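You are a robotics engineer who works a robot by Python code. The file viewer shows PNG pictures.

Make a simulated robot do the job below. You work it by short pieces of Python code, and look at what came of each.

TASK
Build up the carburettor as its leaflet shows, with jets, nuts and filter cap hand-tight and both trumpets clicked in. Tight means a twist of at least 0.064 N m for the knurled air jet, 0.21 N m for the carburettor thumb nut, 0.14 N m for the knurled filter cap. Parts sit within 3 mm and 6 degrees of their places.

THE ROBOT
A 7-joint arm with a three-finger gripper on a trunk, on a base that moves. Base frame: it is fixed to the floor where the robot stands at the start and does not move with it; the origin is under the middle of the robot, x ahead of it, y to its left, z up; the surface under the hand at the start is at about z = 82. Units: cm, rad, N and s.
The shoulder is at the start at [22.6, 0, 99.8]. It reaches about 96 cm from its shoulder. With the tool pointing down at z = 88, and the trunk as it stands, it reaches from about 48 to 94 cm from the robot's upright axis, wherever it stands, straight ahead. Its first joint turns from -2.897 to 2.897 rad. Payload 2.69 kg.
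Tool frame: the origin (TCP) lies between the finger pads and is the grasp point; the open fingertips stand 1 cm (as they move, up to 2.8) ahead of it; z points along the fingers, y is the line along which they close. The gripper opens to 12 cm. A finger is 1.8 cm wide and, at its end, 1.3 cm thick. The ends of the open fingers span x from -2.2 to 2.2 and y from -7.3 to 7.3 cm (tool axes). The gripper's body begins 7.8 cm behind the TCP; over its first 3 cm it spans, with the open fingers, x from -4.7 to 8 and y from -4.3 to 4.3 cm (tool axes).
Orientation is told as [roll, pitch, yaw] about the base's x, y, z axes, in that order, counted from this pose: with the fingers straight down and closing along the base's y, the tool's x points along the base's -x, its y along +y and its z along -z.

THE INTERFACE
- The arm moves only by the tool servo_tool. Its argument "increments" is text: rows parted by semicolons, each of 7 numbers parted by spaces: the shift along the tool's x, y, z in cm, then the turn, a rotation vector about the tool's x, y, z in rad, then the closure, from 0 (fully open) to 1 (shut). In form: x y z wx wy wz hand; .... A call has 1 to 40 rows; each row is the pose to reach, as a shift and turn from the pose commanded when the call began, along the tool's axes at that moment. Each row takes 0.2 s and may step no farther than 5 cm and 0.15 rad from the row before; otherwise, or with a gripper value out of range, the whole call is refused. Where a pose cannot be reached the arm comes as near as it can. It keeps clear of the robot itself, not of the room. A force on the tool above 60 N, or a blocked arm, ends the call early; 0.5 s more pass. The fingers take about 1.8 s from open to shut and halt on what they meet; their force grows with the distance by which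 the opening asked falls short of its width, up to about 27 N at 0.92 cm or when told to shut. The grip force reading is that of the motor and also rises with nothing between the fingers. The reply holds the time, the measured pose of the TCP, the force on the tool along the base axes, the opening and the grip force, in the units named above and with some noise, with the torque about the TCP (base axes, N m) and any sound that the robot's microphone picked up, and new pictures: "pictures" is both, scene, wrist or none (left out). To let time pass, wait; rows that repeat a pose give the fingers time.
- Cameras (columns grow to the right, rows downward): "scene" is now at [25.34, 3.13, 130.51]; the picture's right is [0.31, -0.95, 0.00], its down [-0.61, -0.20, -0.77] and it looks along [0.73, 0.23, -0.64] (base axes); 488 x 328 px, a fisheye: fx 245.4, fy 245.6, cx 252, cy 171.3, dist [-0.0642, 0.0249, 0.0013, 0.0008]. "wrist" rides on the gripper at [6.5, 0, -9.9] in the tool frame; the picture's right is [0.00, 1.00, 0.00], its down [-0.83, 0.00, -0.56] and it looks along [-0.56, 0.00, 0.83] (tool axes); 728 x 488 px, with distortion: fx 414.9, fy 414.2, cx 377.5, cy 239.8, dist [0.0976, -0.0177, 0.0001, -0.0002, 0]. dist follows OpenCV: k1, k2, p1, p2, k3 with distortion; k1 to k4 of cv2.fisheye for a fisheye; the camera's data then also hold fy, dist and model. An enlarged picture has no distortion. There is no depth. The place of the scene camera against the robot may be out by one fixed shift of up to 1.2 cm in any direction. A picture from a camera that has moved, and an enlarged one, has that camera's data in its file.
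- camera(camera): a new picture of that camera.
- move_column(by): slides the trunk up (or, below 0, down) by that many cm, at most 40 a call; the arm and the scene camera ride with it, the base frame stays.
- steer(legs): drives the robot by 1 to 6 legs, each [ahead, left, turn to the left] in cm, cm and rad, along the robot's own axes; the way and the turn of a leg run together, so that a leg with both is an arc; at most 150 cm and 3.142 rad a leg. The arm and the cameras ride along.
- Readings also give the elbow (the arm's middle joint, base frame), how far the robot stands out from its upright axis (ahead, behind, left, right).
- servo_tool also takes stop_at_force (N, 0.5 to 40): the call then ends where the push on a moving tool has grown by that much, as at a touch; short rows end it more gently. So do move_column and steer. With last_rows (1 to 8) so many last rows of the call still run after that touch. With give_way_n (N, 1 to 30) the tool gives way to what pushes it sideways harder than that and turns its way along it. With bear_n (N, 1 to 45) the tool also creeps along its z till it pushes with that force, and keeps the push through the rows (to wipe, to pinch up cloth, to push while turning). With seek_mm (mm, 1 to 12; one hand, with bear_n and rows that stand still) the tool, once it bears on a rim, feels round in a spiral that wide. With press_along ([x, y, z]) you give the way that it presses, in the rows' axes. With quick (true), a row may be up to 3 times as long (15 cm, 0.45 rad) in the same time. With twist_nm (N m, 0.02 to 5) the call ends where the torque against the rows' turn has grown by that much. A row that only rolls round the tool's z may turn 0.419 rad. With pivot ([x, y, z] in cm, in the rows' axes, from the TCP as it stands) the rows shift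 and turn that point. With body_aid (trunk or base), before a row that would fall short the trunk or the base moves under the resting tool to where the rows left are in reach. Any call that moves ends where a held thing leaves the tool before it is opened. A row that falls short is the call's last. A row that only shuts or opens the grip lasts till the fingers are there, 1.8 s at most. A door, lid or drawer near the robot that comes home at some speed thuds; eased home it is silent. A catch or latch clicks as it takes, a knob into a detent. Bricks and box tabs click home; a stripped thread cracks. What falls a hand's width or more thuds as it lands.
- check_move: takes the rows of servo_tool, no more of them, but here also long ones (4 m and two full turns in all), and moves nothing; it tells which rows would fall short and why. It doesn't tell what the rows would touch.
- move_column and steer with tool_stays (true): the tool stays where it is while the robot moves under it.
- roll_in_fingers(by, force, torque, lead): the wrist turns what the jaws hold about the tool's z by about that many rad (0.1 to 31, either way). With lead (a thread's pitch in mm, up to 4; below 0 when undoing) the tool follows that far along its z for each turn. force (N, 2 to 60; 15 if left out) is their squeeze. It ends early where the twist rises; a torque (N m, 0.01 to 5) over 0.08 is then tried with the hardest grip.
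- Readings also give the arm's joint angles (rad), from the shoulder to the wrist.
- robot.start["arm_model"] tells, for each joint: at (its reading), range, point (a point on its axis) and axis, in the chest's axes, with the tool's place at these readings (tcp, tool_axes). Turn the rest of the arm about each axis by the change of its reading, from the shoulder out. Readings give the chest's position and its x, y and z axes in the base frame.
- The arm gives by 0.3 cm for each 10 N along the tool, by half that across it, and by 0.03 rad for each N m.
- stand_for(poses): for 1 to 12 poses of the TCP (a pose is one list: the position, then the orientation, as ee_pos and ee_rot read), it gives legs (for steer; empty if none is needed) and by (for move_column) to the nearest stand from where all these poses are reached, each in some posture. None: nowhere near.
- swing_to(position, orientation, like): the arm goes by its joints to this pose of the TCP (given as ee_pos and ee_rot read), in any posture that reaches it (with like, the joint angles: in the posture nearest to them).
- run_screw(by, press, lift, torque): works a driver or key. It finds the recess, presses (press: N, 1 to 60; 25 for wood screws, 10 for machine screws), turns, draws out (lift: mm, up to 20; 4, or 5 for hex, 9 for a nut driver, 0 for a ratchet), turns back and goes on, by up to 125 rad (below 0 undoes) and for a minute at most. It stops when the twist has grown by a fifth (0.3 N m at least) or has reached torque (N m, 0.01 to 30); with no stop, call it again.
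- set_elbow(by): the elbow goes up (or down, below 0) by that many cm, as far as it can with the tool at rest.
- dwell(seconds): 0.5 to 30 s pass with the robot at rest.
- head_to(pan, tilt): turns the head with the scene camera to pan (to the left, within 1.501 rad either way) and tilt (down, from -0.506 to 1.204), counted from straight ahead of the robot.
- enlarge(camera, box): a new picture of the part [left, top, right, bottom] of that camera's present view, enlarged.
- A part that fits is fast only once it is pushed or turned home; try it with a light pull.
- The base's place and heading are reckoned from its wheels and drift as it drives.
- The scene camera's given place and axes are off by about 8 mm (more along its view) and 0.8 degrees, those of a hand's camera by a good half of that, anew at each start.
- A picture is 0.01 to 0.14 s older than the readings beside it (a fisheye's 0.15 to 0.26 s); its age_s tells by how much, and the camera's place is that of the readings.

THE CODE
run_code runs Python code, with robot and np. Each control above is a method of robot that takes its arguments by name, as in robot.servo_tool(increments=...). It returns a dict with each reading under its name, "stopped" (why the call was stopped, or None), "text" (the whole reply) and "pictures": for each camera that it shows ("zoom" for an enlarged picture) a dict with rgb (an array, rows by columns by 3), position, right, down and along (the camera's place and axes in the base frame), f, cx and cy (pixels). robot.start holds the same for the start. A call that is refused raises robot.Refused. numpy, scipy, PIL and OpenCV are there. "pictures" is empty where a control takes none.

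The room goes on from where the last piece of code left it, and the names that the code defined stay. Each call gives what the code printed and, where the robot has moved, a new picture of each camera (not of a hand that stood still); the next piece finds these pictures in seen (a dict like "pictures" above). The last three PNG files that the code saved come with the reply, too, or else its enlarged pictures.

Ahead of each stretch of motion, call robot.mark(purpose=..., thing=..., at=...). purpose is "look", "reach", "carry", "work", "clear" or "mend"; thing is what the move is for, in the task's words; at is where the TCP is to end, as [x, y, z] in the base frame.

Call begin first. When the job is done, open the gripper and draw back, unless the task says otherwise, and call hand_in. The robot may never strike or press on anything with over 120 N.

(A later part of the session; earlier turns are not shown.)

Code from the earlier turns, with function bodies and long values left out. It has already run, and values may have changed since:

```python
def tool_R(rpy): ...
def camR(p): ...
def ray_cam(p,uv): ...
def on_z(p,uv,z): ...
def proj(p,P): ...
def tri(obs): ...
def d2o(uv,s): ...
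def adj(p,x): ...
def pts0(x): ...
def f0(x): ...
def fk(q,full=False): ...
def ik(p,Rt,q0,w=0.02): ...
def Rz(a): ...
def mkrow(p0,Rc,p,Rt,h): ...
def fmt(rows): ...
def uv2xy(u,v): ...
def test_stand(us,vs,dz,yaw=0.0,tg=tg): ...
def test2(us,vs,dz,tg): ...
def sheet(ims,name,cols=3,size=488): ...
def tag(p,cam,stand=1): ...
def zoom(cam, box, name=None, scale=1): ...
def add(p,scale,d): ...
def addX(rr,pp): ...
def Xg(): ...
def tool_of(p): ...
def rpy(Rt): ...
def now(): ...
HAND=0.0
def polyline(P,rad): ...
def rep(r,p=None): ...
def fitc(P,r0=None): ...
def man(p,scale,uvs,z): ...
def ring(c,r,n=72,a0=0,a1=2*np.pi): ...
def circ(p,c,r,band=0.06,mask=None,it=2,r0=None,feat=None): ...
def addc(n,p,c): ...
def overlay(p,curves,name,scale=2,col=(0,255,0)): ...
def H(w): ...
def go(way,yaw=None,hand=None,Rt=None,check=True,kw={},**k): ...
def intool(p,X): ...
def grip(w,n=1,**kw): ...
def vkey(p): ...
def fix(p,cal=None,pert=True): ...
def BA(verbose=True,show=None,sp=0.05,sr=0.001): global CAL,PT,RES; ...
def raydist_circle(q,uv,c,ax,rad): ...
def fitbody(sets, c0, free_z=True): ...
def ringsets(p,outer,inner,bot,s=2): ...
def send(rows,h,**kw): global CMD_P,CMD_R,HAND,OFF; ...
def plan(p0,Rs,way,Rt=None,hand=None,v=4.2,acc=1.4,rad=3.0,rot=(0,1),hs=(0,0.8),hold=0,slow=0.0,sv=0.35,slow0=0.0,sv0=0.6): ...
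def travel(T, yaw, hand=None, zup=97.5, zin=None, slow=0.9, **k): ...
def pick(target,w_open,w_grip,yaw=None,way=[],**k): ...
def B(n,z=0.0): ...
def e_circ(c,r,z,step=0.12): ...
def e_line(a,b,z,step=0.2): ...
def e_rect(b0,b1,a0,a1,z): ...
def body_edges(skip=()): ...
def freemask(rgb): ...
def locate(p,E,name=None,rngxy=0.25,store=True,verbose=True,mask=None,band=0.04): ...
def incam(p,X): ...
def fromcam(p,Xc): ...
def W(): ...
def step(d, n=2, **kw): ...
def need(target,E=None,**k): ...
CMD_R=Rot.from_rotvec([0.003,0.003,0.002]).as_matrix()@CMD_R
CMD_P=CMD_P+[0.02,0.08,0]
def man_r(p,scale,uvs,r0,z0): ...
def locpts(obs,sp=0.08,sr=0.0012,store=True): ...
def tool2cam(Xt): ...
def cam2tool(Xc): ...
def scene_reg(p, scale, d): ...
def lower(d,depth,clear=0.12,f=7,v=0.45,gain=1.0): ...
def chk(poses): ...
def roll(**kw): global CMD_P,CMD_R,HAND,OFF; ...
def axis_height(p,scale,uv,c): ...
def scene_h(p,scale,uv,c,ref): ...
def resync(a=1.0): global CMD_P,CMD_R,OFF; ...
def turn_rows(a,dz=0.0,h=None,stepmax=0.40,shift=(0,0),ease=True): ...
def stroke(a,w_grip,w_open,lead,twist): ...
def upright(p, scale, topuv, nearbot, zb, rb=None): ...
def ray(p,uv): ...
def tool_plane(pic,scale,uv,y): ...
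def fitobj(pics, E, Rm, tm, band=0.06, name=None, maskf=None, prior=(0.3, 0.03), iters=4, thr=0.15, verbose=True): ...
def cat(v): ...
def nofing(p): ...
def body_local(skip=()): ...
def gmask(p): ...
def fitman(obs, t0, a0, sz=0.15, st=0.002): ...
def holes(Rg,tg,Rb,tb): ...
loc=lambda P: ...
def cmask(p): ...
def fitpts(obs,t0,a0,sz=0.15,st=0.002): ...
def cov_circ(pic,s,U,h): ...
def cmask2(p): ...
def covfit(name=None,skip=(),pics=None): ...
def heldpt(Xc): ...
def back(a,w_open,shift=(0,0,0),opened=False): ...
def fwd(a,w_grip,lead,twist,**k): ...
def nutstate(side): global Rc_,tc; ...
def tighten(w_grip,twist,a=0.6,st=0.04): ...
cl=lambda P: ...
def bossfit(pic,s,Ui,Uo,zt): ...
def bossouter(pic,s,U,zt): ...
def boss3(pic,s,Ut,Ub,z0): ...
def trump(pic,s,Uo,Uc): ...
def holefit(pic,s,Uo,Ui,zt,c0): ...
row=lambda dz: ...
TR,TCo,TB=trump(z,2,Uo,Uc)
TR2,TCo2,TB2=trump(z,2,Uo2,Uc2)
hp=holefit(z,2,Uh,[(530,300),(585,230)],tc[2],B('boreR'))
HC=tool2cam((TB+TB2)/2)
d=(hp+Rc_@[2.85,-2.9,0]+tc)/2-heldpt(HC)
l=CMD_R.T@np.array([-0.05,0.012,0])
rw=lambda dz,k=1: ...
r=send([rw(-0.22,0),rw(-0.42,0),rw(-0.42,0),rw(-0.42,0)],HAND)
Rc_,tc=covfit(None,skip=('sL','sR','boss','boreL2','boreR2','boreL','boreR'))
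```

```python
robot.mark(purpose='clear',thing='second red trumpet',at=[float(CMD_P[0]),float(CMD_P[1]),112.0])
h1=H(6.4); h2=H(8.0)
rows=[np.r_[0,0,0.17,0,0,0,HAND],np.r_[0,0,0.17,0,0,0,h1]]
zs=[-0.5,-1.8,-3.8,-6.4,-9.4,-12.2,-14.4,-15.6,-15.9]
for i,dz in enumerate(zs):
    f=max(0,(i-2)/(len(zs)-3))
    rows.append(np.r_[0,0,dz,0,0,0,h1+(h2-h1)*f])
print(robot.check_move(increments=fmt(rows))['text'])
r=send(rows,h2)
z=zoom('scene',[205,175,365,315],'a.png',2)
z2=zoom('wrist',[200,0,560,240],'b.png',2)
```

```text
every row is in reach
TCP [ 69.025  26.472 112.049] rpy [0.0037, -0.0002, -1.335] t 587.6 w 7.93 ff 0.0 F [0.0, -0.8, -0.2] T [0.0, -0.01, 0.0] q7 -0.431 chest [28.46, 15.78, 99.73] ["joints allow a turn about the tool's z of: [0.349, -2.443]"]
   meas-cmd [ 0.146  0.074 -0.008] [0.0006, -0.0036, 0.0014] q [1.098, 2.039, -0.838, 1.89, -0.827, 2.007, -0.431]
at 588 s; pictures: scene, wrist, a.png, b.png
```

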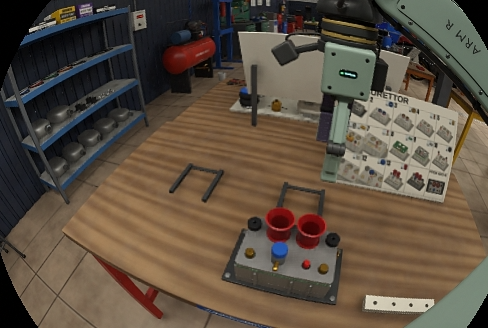

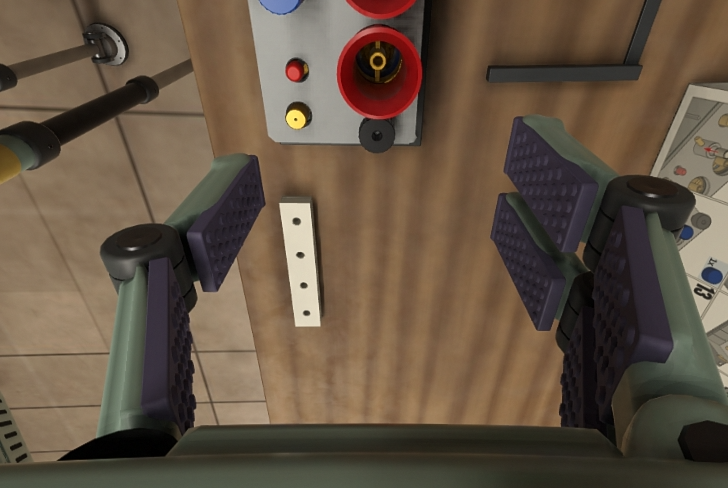

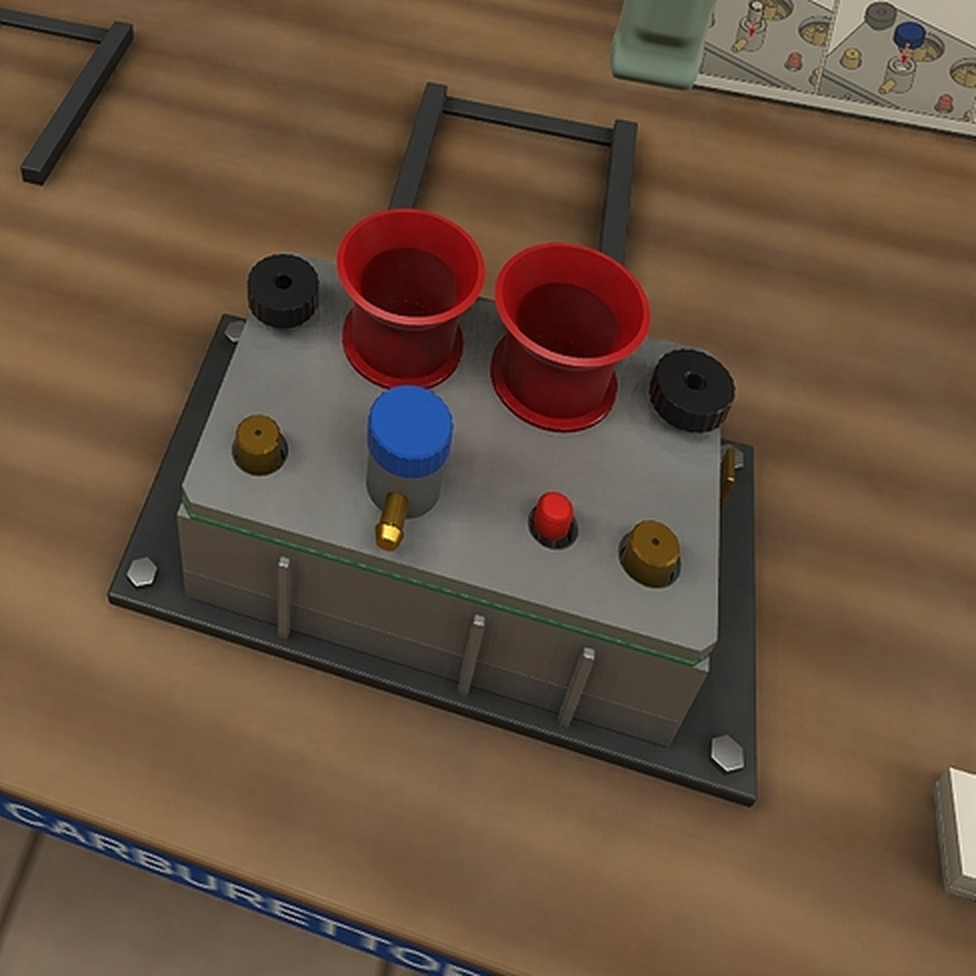

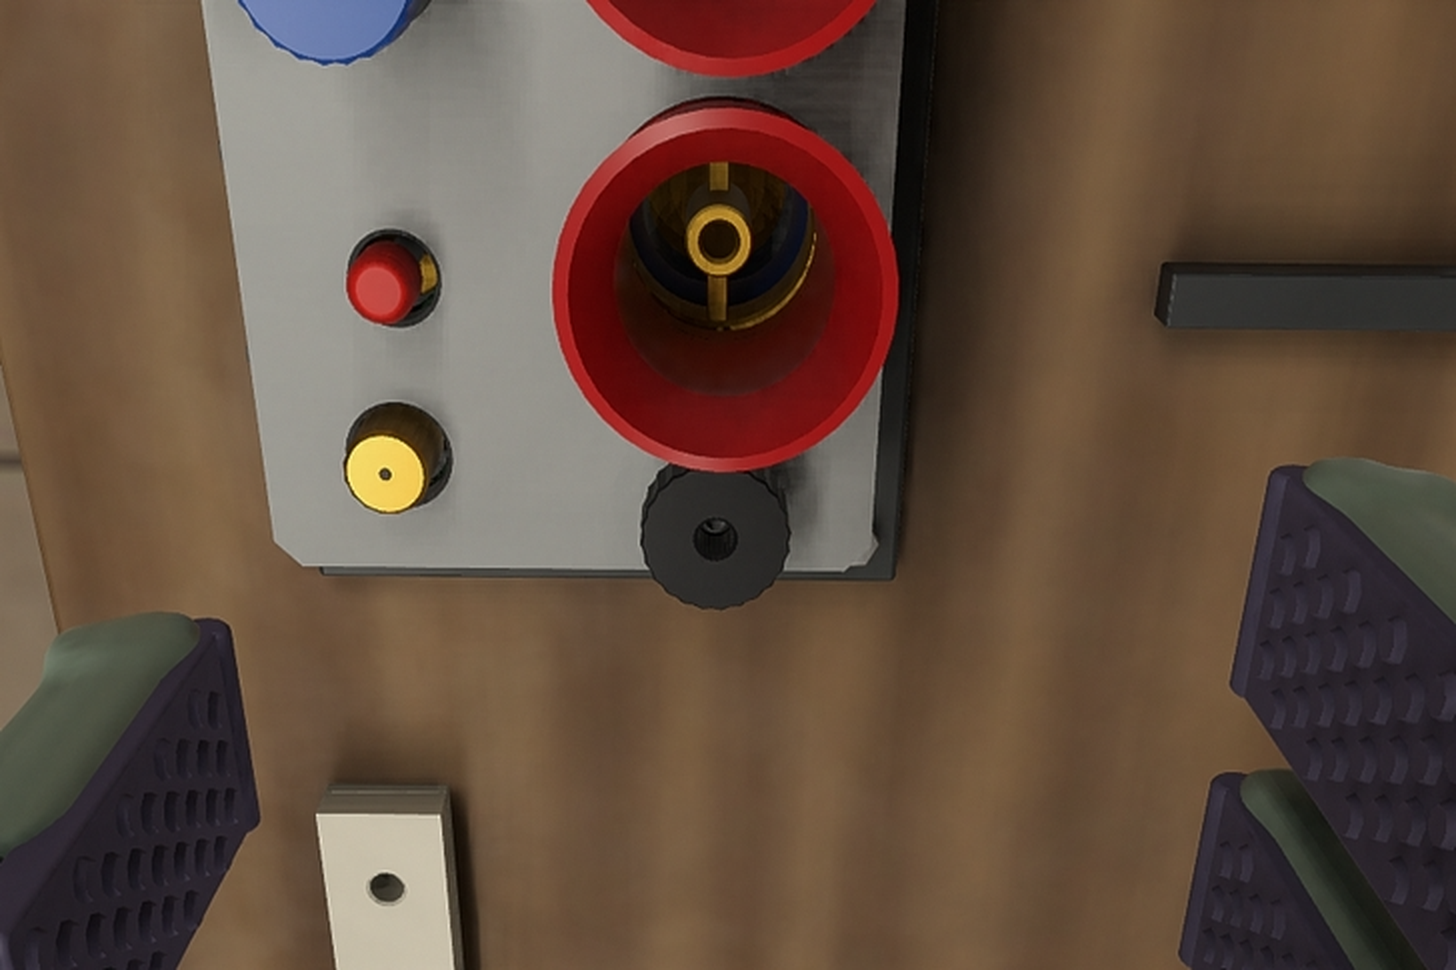

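```python
z=zoom('scene',[335,85,465,205],'a.png',2)
z2=zoom('scene',[215,70,335,135],'b.png',2)
z3=zoom('scene',[255,200,340,255],'c.png',2)
```

```text
at 588 s; pictures: a.png, b.png, c.png
```

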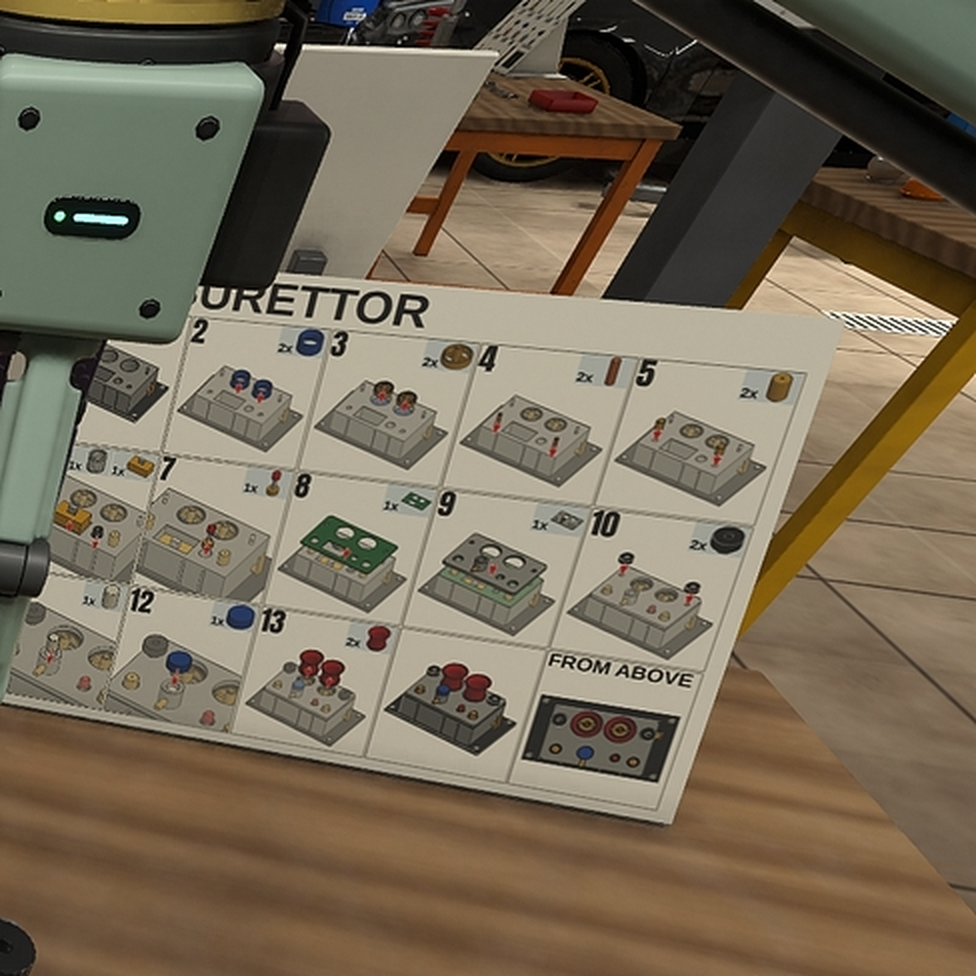

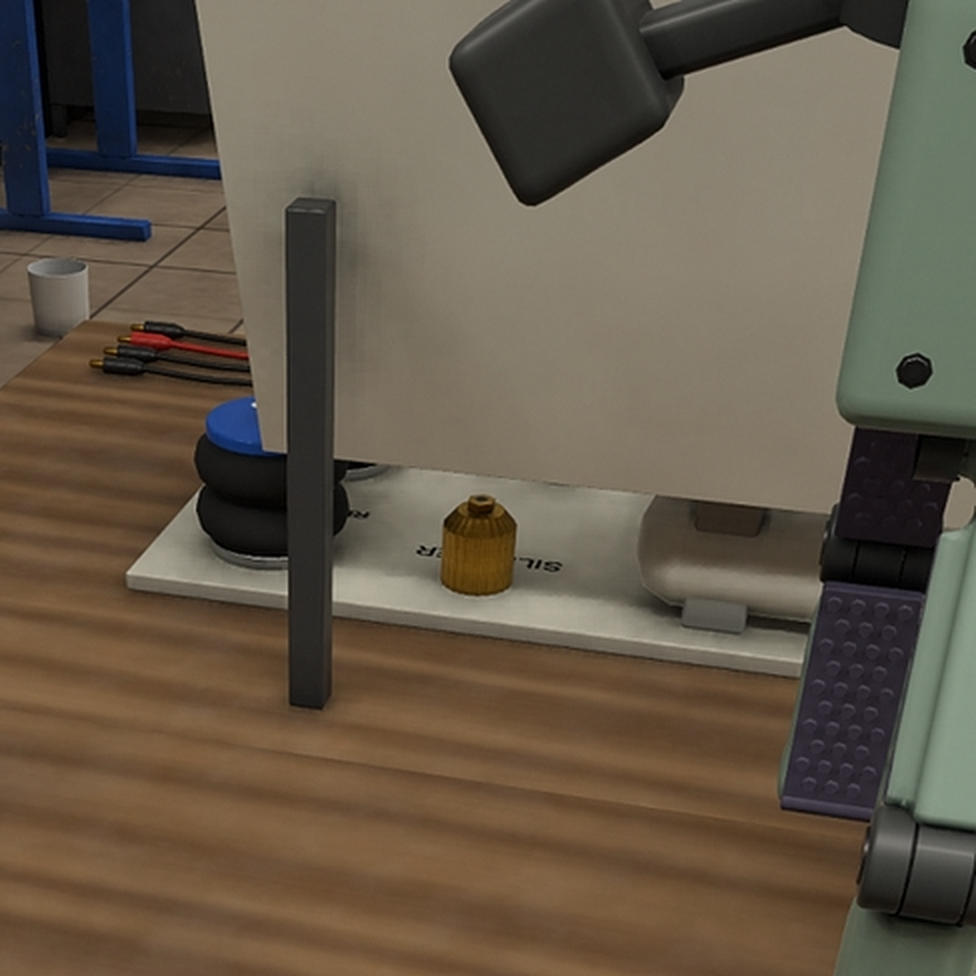

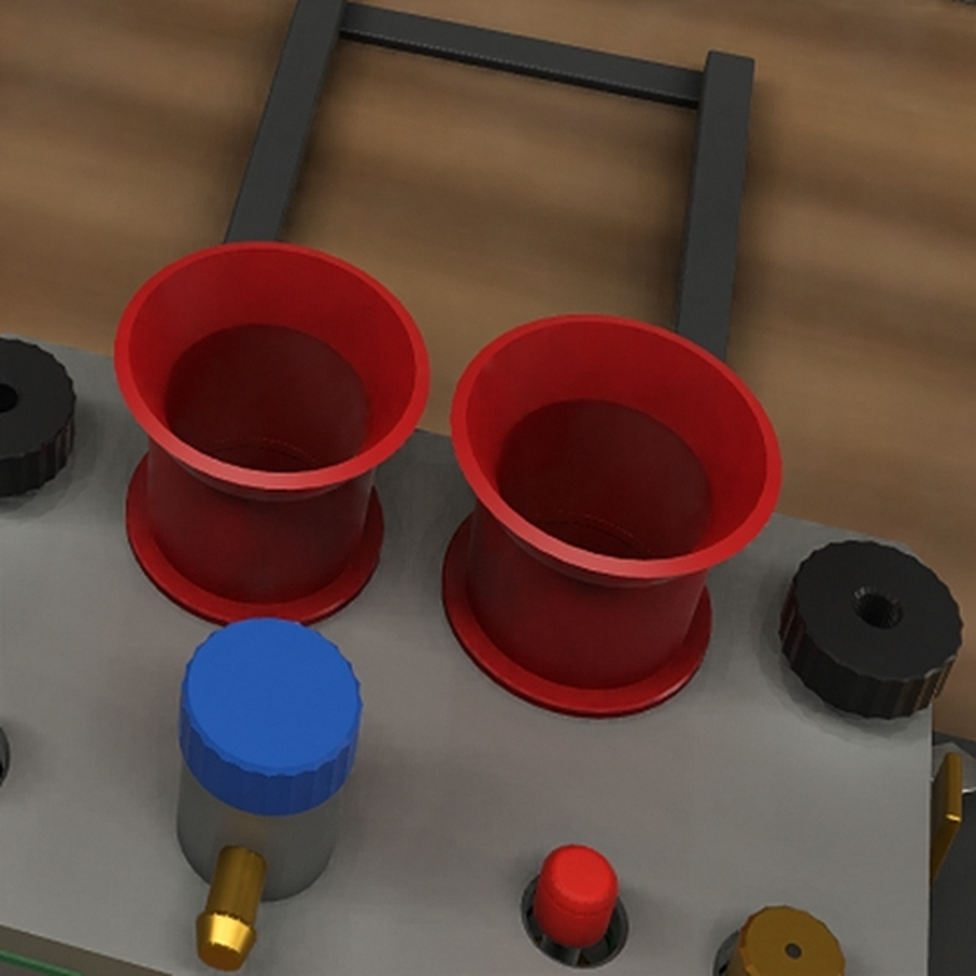

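Request:
hand_in()

```text
Handed in.
```

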